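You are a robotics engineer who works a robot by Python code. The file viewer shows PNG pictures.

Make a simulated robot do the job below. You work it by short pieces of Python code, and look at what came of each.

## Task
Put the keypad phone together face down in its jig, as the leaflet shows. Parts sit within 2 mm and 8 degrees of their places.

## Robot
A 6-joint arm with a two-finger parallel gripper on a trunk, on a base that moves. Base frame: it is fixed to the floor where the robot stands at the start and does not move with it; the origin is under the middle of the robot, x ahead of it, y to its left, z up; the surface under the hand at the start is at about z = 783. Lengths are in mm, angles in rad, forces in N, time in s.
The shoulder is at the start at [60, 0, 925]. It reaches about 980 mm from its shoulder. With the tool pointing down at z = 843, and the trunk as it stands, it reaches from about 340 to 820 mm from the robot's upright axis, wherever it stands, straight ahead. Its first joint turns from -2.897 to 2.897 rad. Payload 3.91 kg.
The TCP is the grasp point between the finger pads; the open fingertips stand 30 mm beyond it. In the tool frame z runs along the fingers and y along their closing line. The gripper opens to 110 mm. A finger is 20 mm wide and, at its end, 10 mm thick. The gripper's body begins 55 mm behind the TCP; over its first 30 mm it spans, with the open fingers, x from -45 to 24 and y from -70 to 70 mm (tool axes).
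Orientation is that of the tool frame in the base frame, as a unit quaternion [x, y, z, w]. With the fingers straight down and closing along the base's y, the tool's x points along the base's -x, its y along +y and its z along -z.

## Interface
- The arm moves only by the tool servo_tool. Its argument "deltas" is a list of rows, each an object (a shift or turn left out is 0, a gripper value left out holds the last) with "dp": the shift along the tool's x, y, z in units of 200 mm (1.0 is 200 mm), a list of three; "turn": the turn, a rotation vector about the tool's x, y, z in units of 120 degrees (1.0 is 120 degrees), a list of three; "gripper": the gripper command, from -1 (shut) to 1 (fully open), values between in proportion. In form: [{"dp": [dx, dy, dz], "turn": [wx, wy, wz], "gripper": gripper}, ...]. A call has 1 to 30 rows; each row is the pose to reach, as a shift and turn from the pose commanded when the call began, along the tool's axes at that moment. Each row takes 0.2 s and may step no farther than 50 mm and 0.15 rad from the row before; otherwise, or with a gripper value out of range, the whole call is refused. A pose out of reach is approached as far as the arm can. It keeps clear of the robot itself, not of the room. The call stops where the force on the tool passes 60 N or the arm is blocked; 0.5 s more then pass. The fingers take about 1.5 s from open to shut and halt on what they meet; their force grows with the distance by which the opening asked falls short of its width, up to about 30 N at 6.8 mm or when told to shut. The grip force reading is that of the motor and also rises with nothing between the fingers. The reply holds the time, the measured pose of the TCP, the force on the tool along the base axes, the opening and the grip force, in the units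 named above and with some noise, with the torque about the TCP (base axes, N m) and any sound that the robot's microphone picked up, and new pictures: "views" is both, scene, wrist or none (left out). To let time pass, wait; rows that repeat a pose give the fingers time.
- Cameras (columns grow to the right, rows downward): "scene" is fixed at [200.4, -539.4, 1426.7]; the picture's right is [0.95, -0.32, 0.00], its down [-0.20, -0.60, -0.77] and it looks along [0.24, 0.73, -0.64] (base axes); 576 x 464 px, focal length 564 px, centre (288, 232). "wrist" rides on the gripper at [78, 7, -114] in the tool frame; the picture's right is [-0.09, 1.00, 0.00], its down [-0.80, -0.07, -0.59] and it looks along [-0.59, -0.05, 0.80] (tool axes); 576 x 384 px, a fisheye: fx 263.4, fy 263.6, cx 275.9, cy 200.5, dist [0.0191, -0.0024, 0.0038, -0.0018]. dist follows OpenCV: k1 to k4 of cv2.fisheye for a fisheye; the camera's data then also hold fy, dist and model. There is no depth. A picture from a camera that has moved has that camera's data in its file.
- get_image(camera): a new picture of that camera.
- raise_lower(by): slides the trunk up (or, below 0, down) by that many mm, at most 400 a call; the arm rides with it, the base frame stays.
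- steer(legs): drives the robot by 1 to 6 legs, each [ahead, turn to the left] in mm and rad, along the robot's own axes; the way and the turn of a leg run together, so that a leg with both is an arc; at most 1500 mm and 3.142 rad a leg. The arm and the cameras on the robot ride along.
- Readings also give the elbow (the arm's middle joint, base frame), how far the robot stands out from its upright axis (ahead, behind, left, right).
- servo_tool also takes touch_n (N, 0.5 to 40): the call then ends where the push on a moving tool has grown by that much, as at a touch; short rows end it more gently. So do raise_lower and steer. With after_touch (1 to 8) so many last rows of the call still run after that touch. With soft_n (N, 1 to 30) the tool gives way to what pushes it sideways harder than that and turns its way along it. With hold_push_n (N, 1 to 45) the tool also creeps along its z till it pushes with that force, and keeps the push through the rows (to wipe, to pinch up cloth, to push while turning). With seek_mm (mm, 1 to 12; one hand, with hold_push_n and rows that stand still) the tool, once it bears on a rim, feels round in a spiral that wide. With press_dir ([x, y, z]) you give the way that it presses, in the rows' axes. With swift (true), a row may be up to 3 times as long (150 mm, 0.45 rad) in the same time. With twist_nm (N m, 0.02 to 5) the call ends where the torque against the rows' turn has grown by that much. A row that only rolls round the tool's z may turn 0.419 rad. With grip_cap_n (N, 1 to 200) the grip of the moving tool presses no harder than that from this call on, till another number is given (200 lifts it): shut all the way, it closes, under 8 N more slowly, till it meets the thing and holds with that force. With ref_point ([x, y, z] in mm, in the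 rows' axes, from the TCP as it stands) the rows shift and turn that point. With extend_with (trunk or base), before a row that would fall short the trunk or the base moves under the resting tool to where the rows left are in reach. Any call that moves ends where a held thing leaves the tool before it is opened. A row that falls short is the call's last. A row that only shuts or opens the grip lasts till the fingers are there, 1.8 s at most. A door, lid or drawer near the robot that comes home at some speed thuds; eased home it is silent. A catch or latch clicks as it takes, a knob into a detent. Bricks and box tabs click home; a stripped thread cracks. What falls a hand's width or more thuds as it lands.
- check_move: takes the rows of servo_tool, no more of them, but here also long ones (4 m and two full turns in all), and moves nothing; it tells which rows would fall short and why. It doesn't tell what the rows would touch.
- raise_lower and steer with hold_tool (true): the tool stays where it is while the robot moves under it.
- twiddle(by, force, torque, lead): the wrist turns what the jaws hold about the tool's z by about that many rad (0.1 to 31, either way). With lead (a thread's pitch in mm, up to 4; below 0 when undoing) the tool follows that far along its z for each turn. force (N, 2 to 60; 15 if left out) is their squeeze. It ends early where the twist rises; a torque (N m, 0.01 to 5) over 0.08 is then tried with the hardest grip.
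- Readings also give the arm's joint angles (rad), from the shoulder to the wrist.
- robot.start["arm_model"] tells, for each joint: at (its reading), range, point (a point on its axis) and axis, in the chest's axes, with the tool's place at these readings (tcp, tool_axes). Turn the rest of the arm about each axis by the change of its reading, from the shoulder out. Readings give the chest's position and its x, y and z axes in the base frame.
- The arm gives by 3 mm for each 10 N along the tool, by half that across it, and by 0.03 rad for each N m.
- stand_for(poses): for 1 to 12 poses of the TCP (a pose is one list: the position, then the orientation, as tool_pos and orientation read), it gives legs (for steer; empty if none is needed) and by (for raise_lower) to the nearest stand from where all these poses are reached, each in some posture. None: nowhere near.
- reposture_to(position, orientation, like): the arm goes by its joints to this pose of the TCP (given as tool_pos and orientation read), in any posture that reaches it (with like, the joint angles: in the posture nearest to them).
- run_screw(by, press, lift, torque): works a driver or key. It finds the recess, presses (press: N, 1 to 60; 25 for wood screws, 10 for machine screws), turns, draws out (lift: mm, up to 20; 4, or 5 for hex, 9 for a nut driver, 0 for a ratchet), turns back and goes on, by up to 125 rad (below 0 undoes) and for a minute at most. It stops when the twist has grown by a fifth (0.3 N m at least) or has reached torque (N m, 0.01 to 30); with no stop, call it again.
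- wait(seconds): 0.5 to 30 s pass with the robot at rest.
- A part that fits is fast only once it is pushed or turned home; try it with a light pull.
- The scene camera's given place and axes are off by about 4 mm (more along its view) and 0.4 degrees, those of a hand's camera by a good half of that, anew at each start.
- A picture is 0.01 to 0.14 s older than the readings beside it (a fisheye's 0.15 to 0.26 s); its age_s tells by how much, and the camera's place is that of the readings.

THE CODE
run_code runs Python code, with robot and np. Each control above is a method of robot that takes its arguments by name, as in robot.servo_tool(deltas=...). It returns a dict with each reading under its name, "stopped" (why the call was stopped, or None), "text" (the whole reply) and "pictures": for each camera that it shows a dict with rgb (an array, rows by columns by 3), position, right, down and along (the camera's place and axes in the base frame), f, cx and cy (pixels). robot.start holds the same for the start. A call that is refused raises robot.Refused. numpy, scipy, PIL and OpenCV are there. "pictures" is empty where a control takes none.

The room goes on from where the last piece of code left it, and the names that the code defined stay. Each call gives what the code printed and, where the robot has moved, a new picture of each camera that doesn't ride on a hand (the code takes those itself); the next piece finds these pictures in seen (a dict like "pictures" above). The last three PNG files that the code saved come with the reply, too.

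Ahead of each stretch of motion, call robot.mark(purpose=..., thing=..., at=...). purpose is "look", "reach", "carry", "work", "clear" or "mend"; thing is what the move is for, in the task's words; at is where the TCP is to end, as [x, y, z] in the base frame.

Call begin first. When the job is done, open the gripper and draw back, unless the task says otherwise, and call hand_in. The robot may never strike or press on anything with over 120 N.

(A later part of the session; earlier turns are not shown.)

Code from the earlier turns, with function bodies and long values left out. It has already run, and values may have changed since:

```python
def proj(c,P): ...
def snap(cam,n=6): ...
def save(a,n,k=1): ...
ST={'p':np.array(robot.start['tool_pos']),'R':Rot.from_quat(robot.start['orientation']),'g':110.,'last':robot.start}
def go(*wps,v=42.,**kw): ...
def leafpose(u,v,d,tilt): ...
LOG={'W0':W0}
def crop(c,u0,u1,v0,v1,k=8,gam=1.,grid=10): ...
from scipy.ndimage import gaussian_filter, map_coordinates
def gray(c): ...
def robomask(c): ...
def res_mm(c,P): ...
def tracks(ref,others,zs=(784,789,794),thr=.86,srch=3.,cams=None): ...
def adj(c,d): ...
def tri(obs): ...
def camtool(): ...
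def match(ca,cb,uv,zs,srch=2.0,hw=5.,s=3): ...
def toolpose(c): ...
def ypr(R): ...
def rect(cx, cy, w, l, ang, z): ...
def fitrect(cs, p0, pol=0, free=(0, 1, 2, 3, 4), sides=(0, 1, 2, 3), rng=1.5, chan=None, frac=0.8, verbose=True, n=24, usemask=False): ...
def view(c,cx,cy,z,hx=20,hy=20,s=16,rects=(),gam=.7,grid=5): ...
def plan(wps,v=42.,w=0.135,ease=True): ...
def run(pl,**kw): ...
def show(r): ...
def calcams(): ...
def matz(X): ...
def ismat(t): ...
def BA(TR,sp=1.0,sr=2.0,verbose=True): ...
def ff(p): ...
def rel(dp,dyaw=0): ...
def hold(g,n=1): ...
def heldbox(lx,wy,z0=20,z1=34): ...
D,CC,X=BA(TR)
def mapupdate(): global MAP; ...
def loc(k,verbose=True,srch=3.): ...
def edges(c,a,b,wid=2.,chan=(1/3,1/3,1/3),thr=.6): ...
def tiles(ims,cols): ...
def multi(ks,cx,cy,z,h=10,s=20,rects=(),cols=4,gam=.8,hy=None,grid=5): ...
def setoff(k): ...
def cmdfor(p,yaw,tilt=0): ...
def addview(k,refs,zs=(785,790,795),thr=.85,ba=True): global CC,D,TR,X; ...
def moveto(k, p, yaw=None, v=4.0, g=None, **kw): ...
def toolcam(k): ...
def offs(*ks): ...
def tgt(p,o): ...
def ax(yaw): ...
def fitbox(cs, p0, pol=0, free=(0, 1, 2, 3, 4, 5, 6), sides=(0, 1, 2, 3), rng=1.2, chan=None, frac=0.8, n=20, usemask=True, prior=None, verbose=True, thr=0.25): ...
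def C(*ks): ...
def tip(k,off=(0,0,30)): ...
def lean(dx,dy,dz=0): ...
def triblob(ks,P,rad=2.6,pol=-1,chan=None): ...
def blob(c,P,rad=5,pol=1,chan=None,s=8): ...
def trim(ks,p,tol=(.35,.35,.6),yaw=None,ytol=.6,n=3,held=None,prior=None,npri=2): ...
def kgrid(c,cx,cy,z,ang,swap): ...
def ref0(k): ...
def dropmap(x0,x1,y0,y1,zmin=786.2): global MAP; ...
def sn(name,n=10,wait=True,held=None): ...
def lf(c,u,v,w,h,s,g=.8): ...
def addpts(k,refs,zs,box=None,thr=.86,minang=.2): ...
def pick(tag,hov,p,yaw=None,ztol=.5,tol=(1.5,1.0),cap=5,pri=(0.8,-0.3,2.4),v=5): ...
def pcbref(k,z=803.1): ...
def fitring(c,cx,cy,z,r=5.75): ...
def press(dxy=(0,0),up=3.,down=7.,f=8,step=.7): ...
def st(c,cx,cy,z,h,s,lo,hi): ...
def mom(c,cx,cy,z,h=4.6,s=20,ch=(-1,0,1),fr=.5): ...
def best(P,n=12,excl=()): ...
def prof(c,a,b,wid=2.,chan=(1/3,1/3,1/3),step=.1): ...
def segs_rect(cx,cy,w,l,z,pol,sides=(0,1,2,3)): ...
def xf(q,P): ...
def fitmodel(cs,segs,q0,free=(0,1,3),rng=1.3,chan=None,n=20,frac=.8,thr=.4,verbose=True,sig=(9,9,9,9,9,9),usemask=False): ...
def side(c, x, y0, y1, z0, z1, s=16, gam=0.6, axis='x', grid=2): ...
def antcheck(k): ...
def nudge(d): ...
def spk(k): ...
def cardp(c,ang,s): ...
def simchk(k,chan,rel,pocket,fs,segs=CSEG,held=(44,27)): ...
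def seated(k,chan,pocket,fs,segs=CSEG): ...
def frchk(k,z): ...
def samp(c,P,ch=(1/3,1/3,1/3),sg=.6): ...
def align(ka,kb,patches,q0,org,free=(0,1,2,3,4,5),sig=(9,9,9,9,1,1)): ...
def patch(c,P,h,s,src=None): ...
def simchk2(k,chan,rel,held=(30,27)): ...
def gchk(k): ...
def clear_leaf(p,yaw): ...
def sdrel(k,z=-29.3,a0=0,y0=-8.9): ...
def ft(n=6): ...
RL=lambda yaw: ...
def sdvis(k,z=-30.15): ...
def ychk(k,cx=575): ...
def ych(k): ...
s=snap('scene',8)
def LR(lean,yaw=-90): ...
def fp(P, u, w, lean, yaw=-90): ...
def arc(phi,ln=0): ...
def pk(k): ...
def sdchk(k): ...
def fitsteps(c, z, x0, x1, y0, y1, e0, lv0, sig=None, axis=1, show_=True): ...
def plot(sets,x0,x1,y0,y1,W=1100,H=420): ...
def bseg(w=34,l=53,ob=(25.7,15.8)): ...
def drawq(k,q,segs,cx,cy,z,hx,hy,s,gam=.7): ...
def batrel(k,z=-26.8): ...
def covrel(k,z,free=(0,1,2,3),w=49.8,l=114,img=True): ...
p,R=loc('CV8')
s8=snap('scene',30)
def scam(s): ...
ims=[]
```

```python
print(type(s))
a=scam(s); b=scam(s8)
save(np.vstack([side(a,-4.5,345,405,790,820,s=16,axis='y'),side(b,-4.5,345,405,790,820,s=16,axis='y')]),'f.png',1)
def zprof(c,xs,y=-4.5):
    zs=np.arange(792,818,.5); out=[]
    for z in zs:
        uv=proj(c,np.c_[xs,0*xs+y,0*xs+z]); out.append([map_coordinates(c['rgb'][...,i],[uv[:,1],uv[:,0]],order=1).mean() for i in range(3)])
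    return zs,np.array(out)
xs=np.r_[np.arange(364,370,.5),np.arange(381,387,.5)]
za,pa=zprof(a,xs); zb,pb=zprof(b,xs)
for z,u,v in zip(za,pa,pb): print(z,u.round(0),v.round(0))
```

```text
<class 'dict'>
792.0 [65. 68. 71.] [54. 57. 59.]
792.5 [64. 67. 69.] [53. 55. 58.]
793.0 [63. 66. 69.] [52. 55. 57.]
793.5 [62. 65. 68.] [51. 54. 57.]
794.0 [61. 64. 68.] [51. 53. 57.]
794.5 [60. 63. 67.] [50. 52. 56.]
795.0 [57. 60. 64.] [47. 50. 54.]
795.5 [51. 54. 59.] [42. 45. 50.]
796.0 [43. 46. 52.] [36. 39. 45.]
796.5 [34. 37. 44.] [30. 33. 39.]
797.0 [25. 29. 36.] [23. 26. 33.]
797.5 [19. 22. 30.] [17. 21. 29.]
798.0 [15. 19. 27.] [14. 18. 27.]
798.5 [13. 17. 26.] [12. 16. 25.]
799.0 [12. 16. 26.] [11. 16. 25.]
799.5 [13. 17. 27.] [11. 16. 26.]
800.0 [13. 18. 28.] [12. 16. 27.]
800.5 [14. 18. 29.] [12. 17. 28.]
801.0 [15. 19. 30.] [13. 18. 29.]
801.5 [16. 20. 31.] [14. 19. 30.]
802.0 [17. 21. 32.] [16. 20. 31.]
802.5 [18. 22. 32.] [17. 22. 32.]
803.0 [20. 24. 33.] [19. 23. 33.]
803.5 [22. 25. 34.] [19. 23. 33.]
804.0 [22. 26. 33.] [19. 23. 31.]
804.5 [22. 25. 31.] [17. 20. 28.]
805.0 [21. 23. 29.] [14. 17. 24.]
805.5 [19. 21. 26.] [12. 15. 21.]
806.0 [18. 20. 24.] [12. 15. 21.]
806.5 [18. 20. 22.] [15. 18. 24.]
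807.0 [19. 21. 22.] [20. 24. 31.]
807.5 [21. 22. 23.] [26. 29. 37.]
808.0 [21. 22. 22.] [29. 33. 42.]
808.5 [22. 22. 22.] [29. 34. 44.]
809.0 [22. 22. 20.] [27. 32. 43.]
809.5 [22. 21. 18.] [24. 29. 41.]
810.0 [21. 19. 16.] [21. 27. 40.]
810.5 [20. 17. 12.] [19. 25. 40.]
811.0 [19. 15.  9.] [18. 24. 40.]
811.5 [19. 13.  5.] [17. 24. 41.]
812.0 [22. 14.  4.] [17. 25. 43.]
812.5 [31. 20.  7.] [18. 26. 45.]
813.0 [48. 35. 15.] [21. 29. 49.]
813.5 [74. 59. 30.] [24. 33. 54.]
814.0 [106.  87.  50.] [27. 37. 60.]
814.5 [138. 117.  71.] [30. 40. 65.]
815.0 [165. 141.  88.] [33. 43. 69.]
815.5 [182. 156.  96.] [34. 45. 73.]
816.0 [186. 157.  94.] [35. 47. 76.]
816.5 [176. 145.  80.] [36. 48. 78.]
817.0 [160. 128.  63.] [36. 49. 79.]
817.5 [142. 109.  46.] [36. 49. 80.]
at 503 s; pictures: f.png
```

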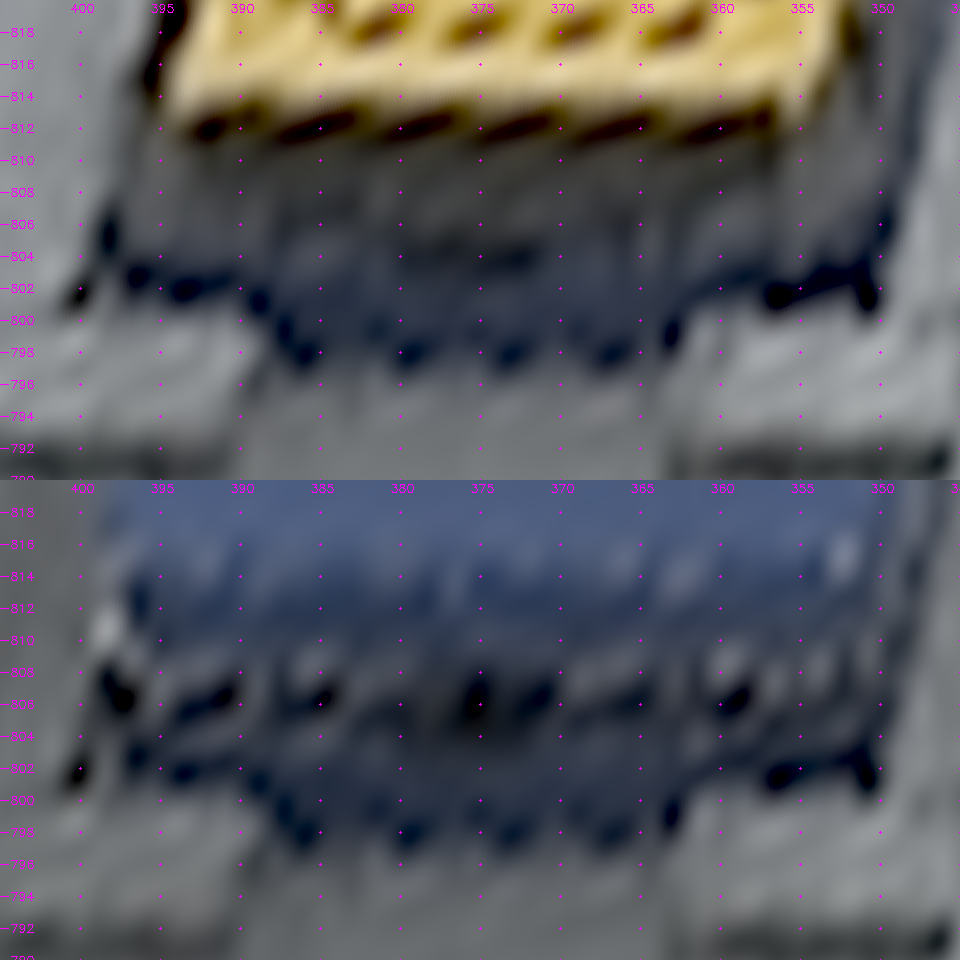

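```python
robot.mark(purpose='mend',thing='back cover',at=[375,52.3,845])
go((ST['p']+[0,-0.3,4.0],None,None,1.4))
sn('CV9',24); p,R=loc('CV9'); print(p-ST['p'])
q=covrel('CV9',-26,img=False)
s9=snap('scene',30)
save(s9['rgb'][245:345,230:330],'d.png',10)
save(np.vstack([side(scam(x),-4.5,345,405,790,824,s=14,axis='y') for x in (s8,s9)]),'f.png',1)
save(np.hstack([st(CC[k],375,-3,805,30,10,10,110)[:,180:420] for k in('CV5','CV7','CV8','CV9')]),'e.png',1)
```

```text
t 503.5 pos [374.4, 52.2, 841.3] ypr [89.68, -0.16, -0.16] cmd [374.8  53.1 840.6] F [0.0, 1.1, 0.6] T [0.01, 0.0, 0.02] gap 49.6 gf 11.6
  mean F [0.04, -0.42, -0.44] pos [374.4, 52.2, 841.3] gap 49.6 gf 11.7 []
CV9 n 28 med 0.17 d [ 1.1  0.3  0.2  1.5 -0.1 -1. ] TRUE [374.98  52.46 844.63] [89.67 -0.01 -0.  ] read [374.4  52.2 841.3] cmd [374.85  53.1  840.6 ]
[ 0.12810566 -0.63641024  4.02891216]
model [-0.04, -0.06, -25.63, 0.19, 0.0, 0.0] [(0, 20, -0.01), (1, 16, 0.01), (3, 16, 0.0)]
at 504 s; pictures: scene, d.png, f.png, e.png
```

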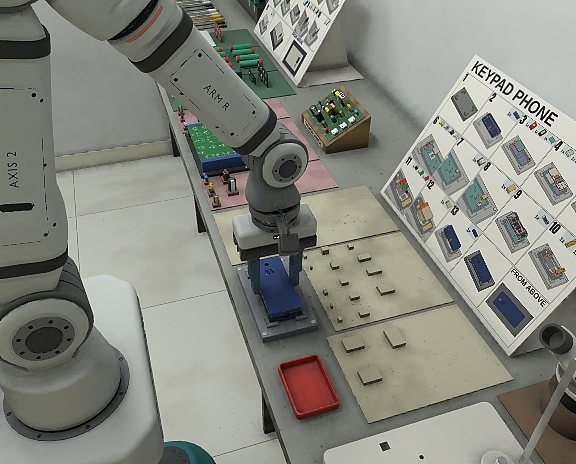

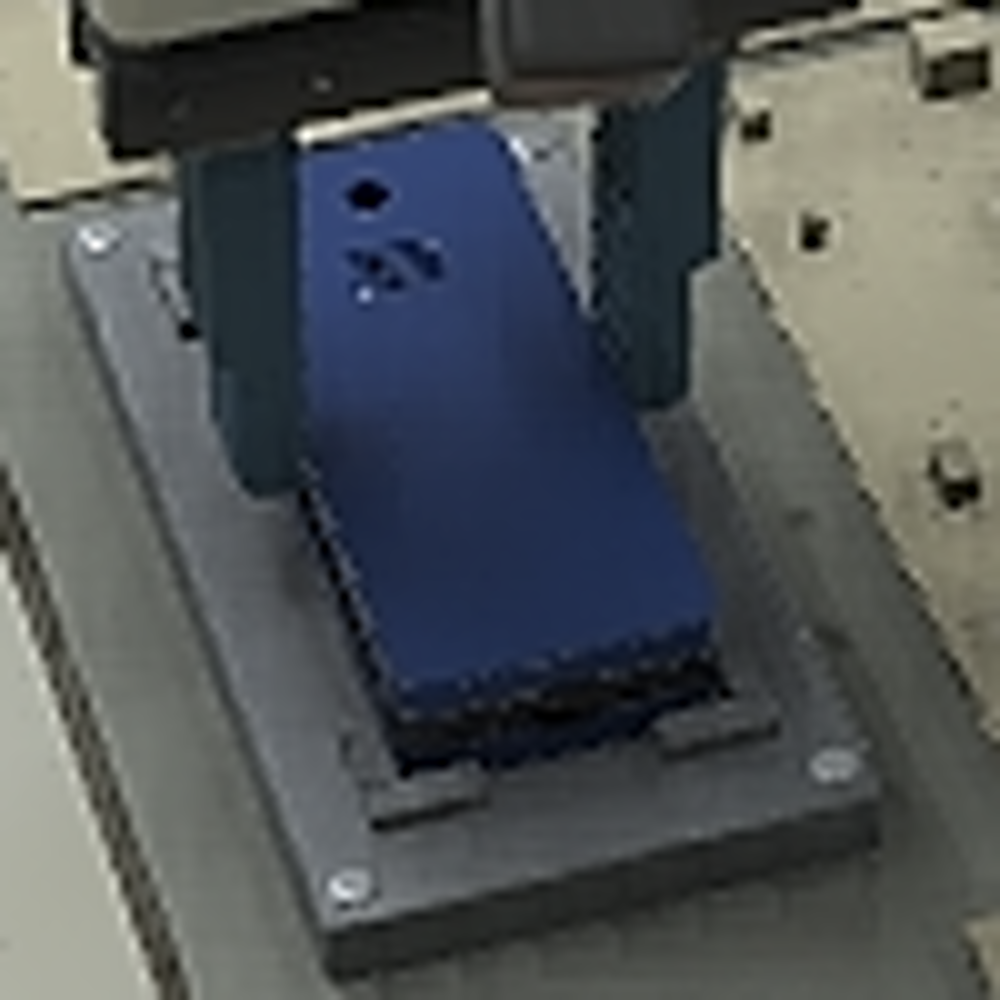

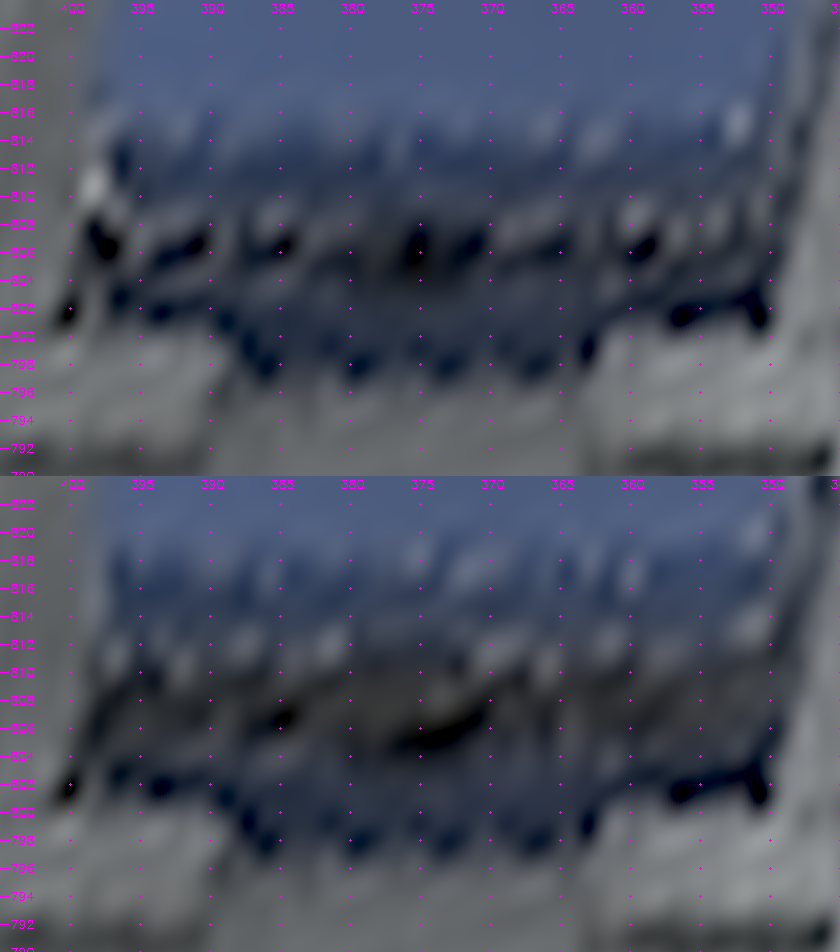

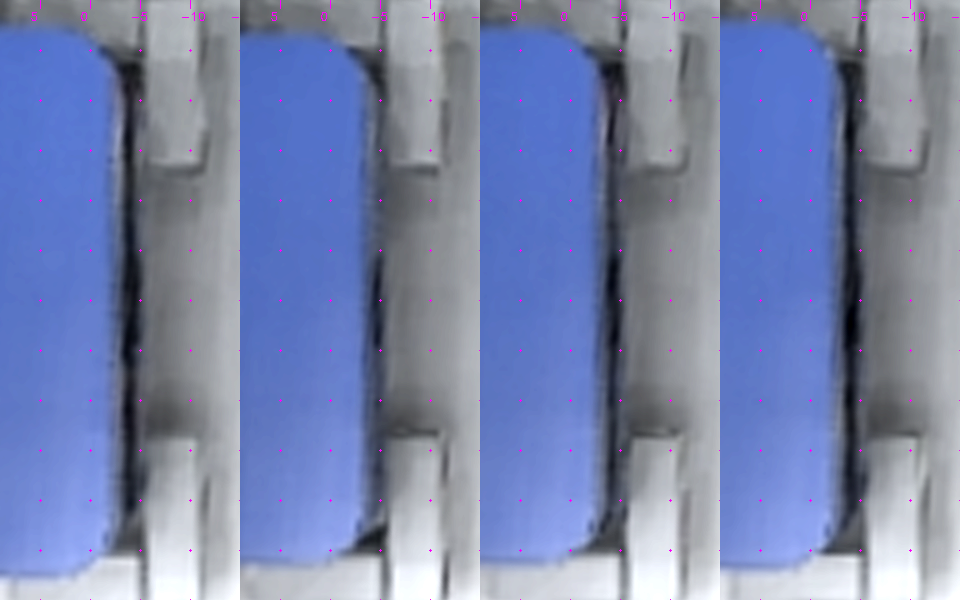

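```python
robot.mark(purpose='mend',thing='back cover',at=[375,52.2,839.3])
go((np.array([374.9,53.1,835.0]),None,None,1.4),(np.array([374.9,53.1,830.5]),None,None,1.2),touch_n=16)
sn('CV10',16); p,R=loc('CV10'); print(p-ST['p'])
q=covrel('CV10',-26,img=False)
```

```text
t 506.0 pos [376.1, 53.4, 836.7] ypr [89.68, -0.16, -0.16] cmd [374.9  53.1 830.5] F [-0.8, -0.4, 12.2] T [0.01, 0.04, 0.01] gap 50.1 gf 11.5
   > heard: snap
  mean F [-1.03, -0.38, 11.83] pos [376.1, 53.4, 836.6] gap 49.6 gf 11.1 []
CV10 n 28 med 0.17 d [ 0.9 -0.   0.   1.4  0.8 -2.7] TRUE [374.83  52.11 839.03] [89.65 -0.03 -0.08] read [376.1  53.4 836.6] cmd [374.9  53.1 830.5]
[-0.07229988 -0.99422115  8.53123553]
model [-0.03, -0.16, -25.38, 0.19, 0.0, 0.0] [(0, 20, -0.0), (1, 16, -0.0), (3, 16, -0.0)]
at 507 s; pictures: scene
```

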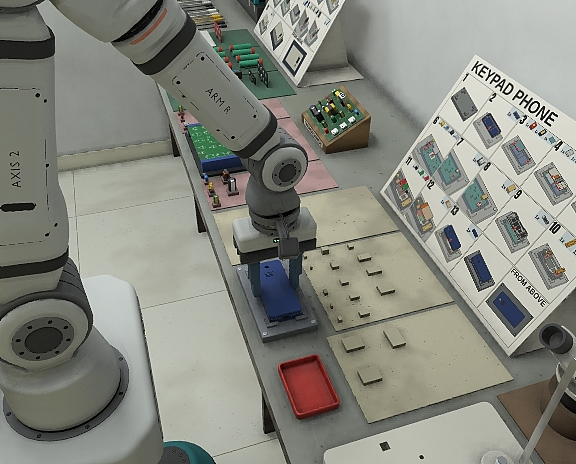

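```python
robot.mark(purpose='work',thing='back cover',at=[374.9,52.1,839.3])
go((np.array([374.7,53.0,835.0]),None,None,1.2))
sn('CV11',10); p,R=loc('CV11'); print(p-ST['p'])
```

```text
t 507.4 pos [376.1, 53.4, 836.8] ypr [89.68, -0.16, -0.16] cmd [374.7  53.  835. ] F [-0.2, -1.3, 0.5] T [-0.02, 0.01, 0.0] gap 49.6 gf 11.5
  mean F [-0.22, 0.04, 0.24] pos [376.1, 53.4, 836.8] gap 49.6 gf 11.3 []
CV11 n 28 med 0.17 d [ 0.8  0.1  0.   1.3  0.7 -2.5] TRUE [374.86  52.15 839.17] [89.64 -0.02 -0.02] read [376.1  53.4 836.8] cmd [374.7  53.  835. ]
[ 0.16030436 -0.85409294  4.17426724]
at 508 s; pictures: scene
```

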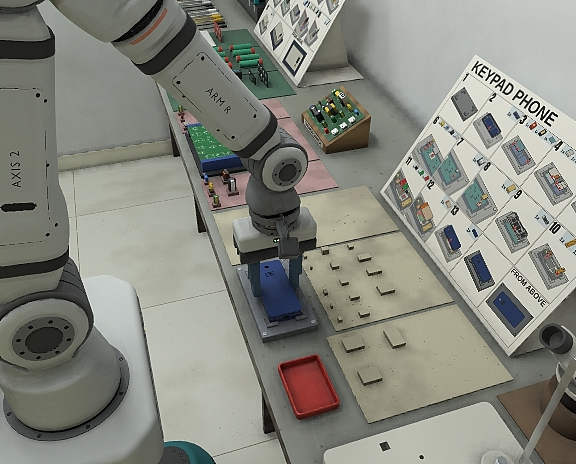

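```python
go((ST['p']+[0,0,0.62],None,None,0.4))
sn('CV12',10); p,R=loc('CV12'); print(p-ST['p'])
```

```text
t 508.4 pos [376.1, 53.4, 836.8] ypr [89.68, -0.16, -0.16] cmd [374.7  53.  835.6] F [-0.7, -0.1, -2.9] T [0.01, -0.02, 0.04] gap 49.6 gf 11.5
  mean F [-0.23, -0.09, -2.52] pos [376.1, 53.4, 836.8] gap 49.6 gf 11.6 []
CV12 n 28 med 0.17 d [ 0.9  0.   0.1  1.3  0.7 -2.7] TRUE [374.87  52.13 839.21] [89.65 -0.01 -0.  ] read [376.1  53.4 836.8] cmd [374.7   53.   835.62]
[ 0.16758616 -0.86713371  3.58935757]
at 509 s; pictures: scene
```

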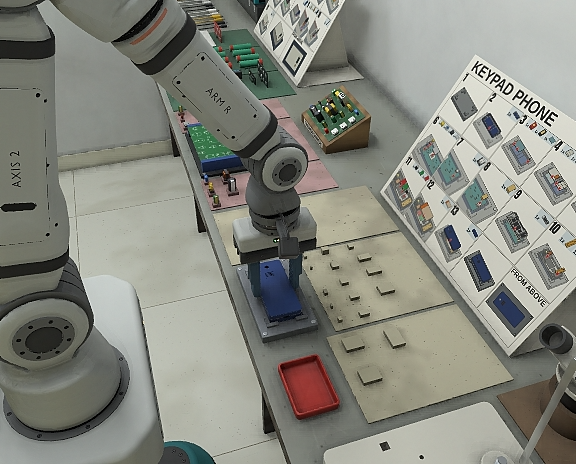

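```python
robot.mark(purpose='clear',thing='back cover',at=[385,60,945])
r=run(hold(64),grip_cap_n=200)
assert r['finger_gap']>58
p0=ST['p'].copy()
go((p0+[0,0,12],None,64,7),(np.array([385,60,941.]),None,80,34))
sn('FIN',16); save(LOG['FIN']['rgb'],'e.png',2)
p,R=loc('FIN')
sF=snap('scene',20); save(sF['rgb'],'f.png',2)
S=segs_rect(0,0,49.8,114,0,1)
q=fitmodel([CC['FIN']],S,(375,52.4,813.7,0,0,0),free=(0,1,3),chan=(-1,0,1),verbose=2,thr=.5,rng=2)
save(np.vstack([drawq('FIN',q,S,375,52,813.7,34,68,8),side(scam(sF),-4.5,341,409,792,822,s=16,axis='y')]),'d.png',1)
```

```text
t 509.7 pos [376.0, 52.5, 837.0] ypr [89.68, -0.16, -0.16] cmd [374.7  53.  835.6] F [-0.2, 0.8, 0.3] T [0.02, -0.04, 0.01] gap 63.6 gf 0.1
   > mean force: [-0.16, -0.09, -1.28]
t 511.3 pos [385.8, 59.6, 942.1] ypr [89.68, -0.08, -0.08] cmd [385.  60. 941.] F [0.1, 0.2, 0.0] T [-0.01, -0.01, -0.03] gap 79.8 gf 0.1
  mean F [0.11, 0.39, -0.13] pos [386.0, 59.6, 941.6] gap 79.8 gf 0.1 []
FIN n 90 med 0.24 d [ 1.1  0.6 -0.8  0.1  1.1 -0.2] TRUE [384.72  58.85 944.81] [89.64  0.01 -0.07] read [386.   59.6 941.6] cmd [385.  60. 941.]
model [375.03, 52.64, 813.7, -0.24, 0.0, 0.0] [(0, 20, 0.47), (1, 20, 0.15), (2, 20, 0.38), (3, 20, 0.15)]
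at 512 s; pictures: scene, e.png, f.png, d.png
```

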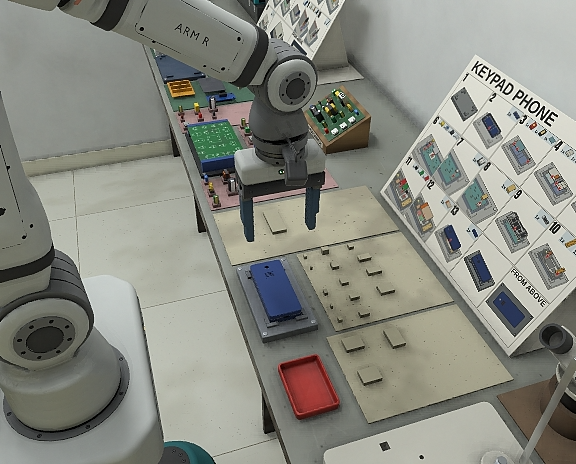

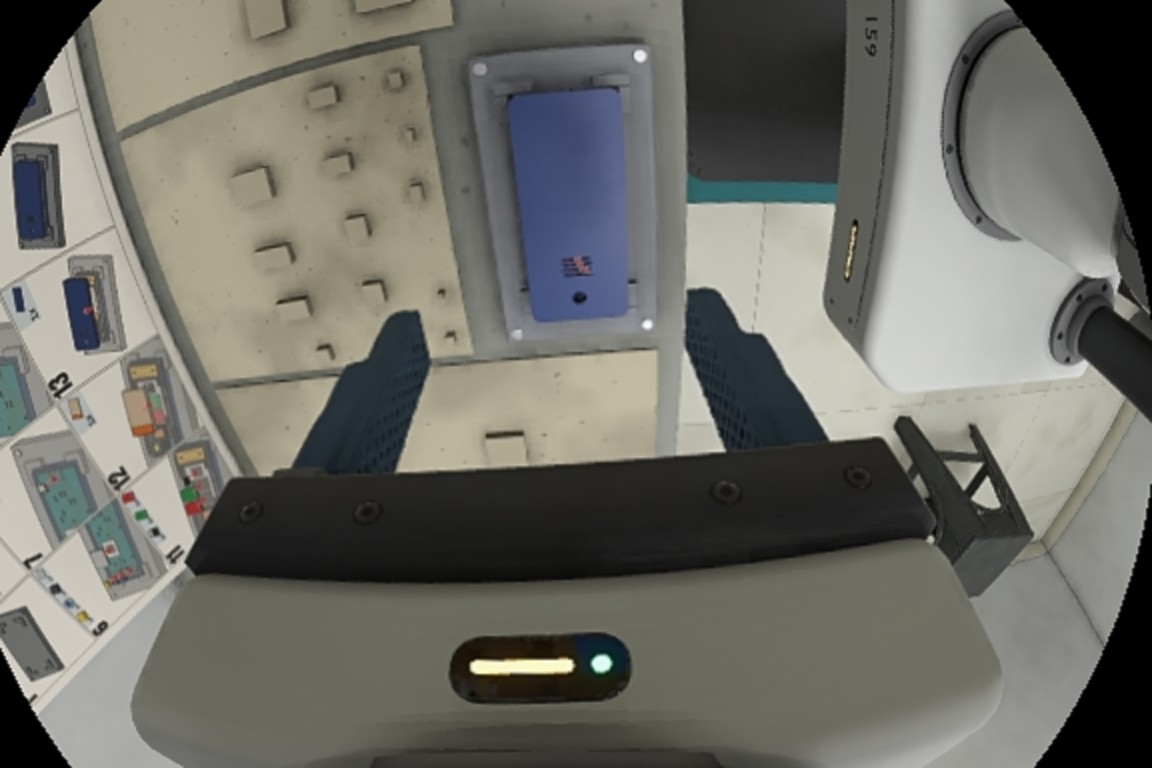

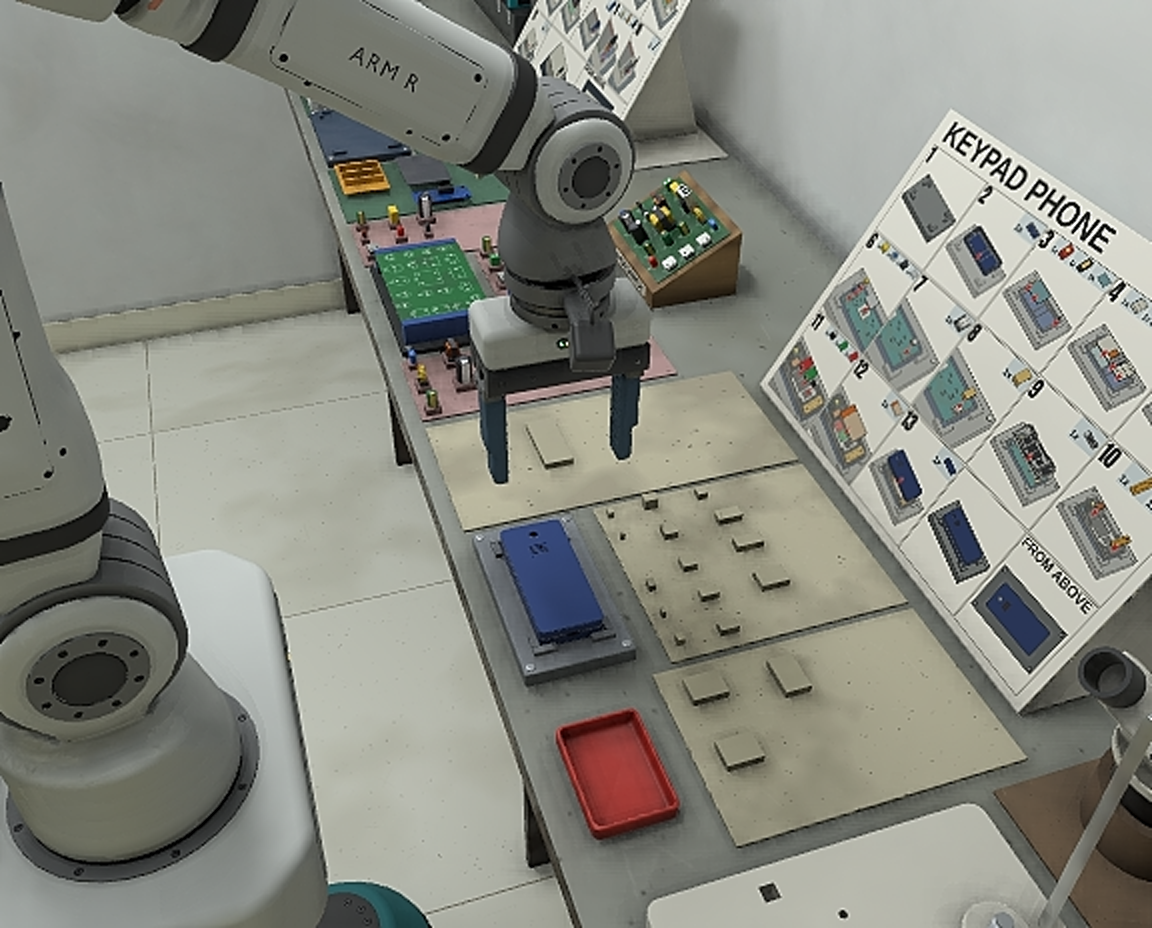

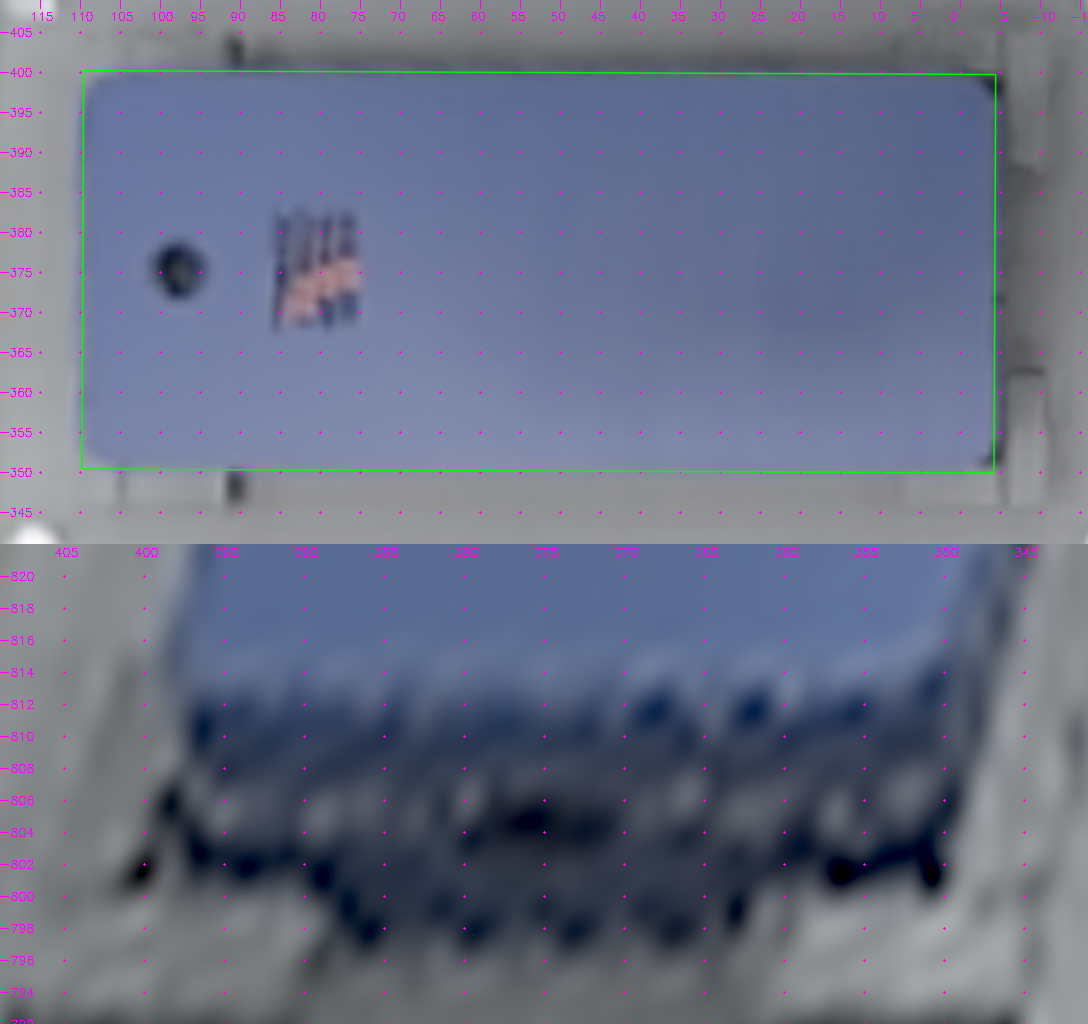

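Request:
hand_in()

```text
Handed in.
```

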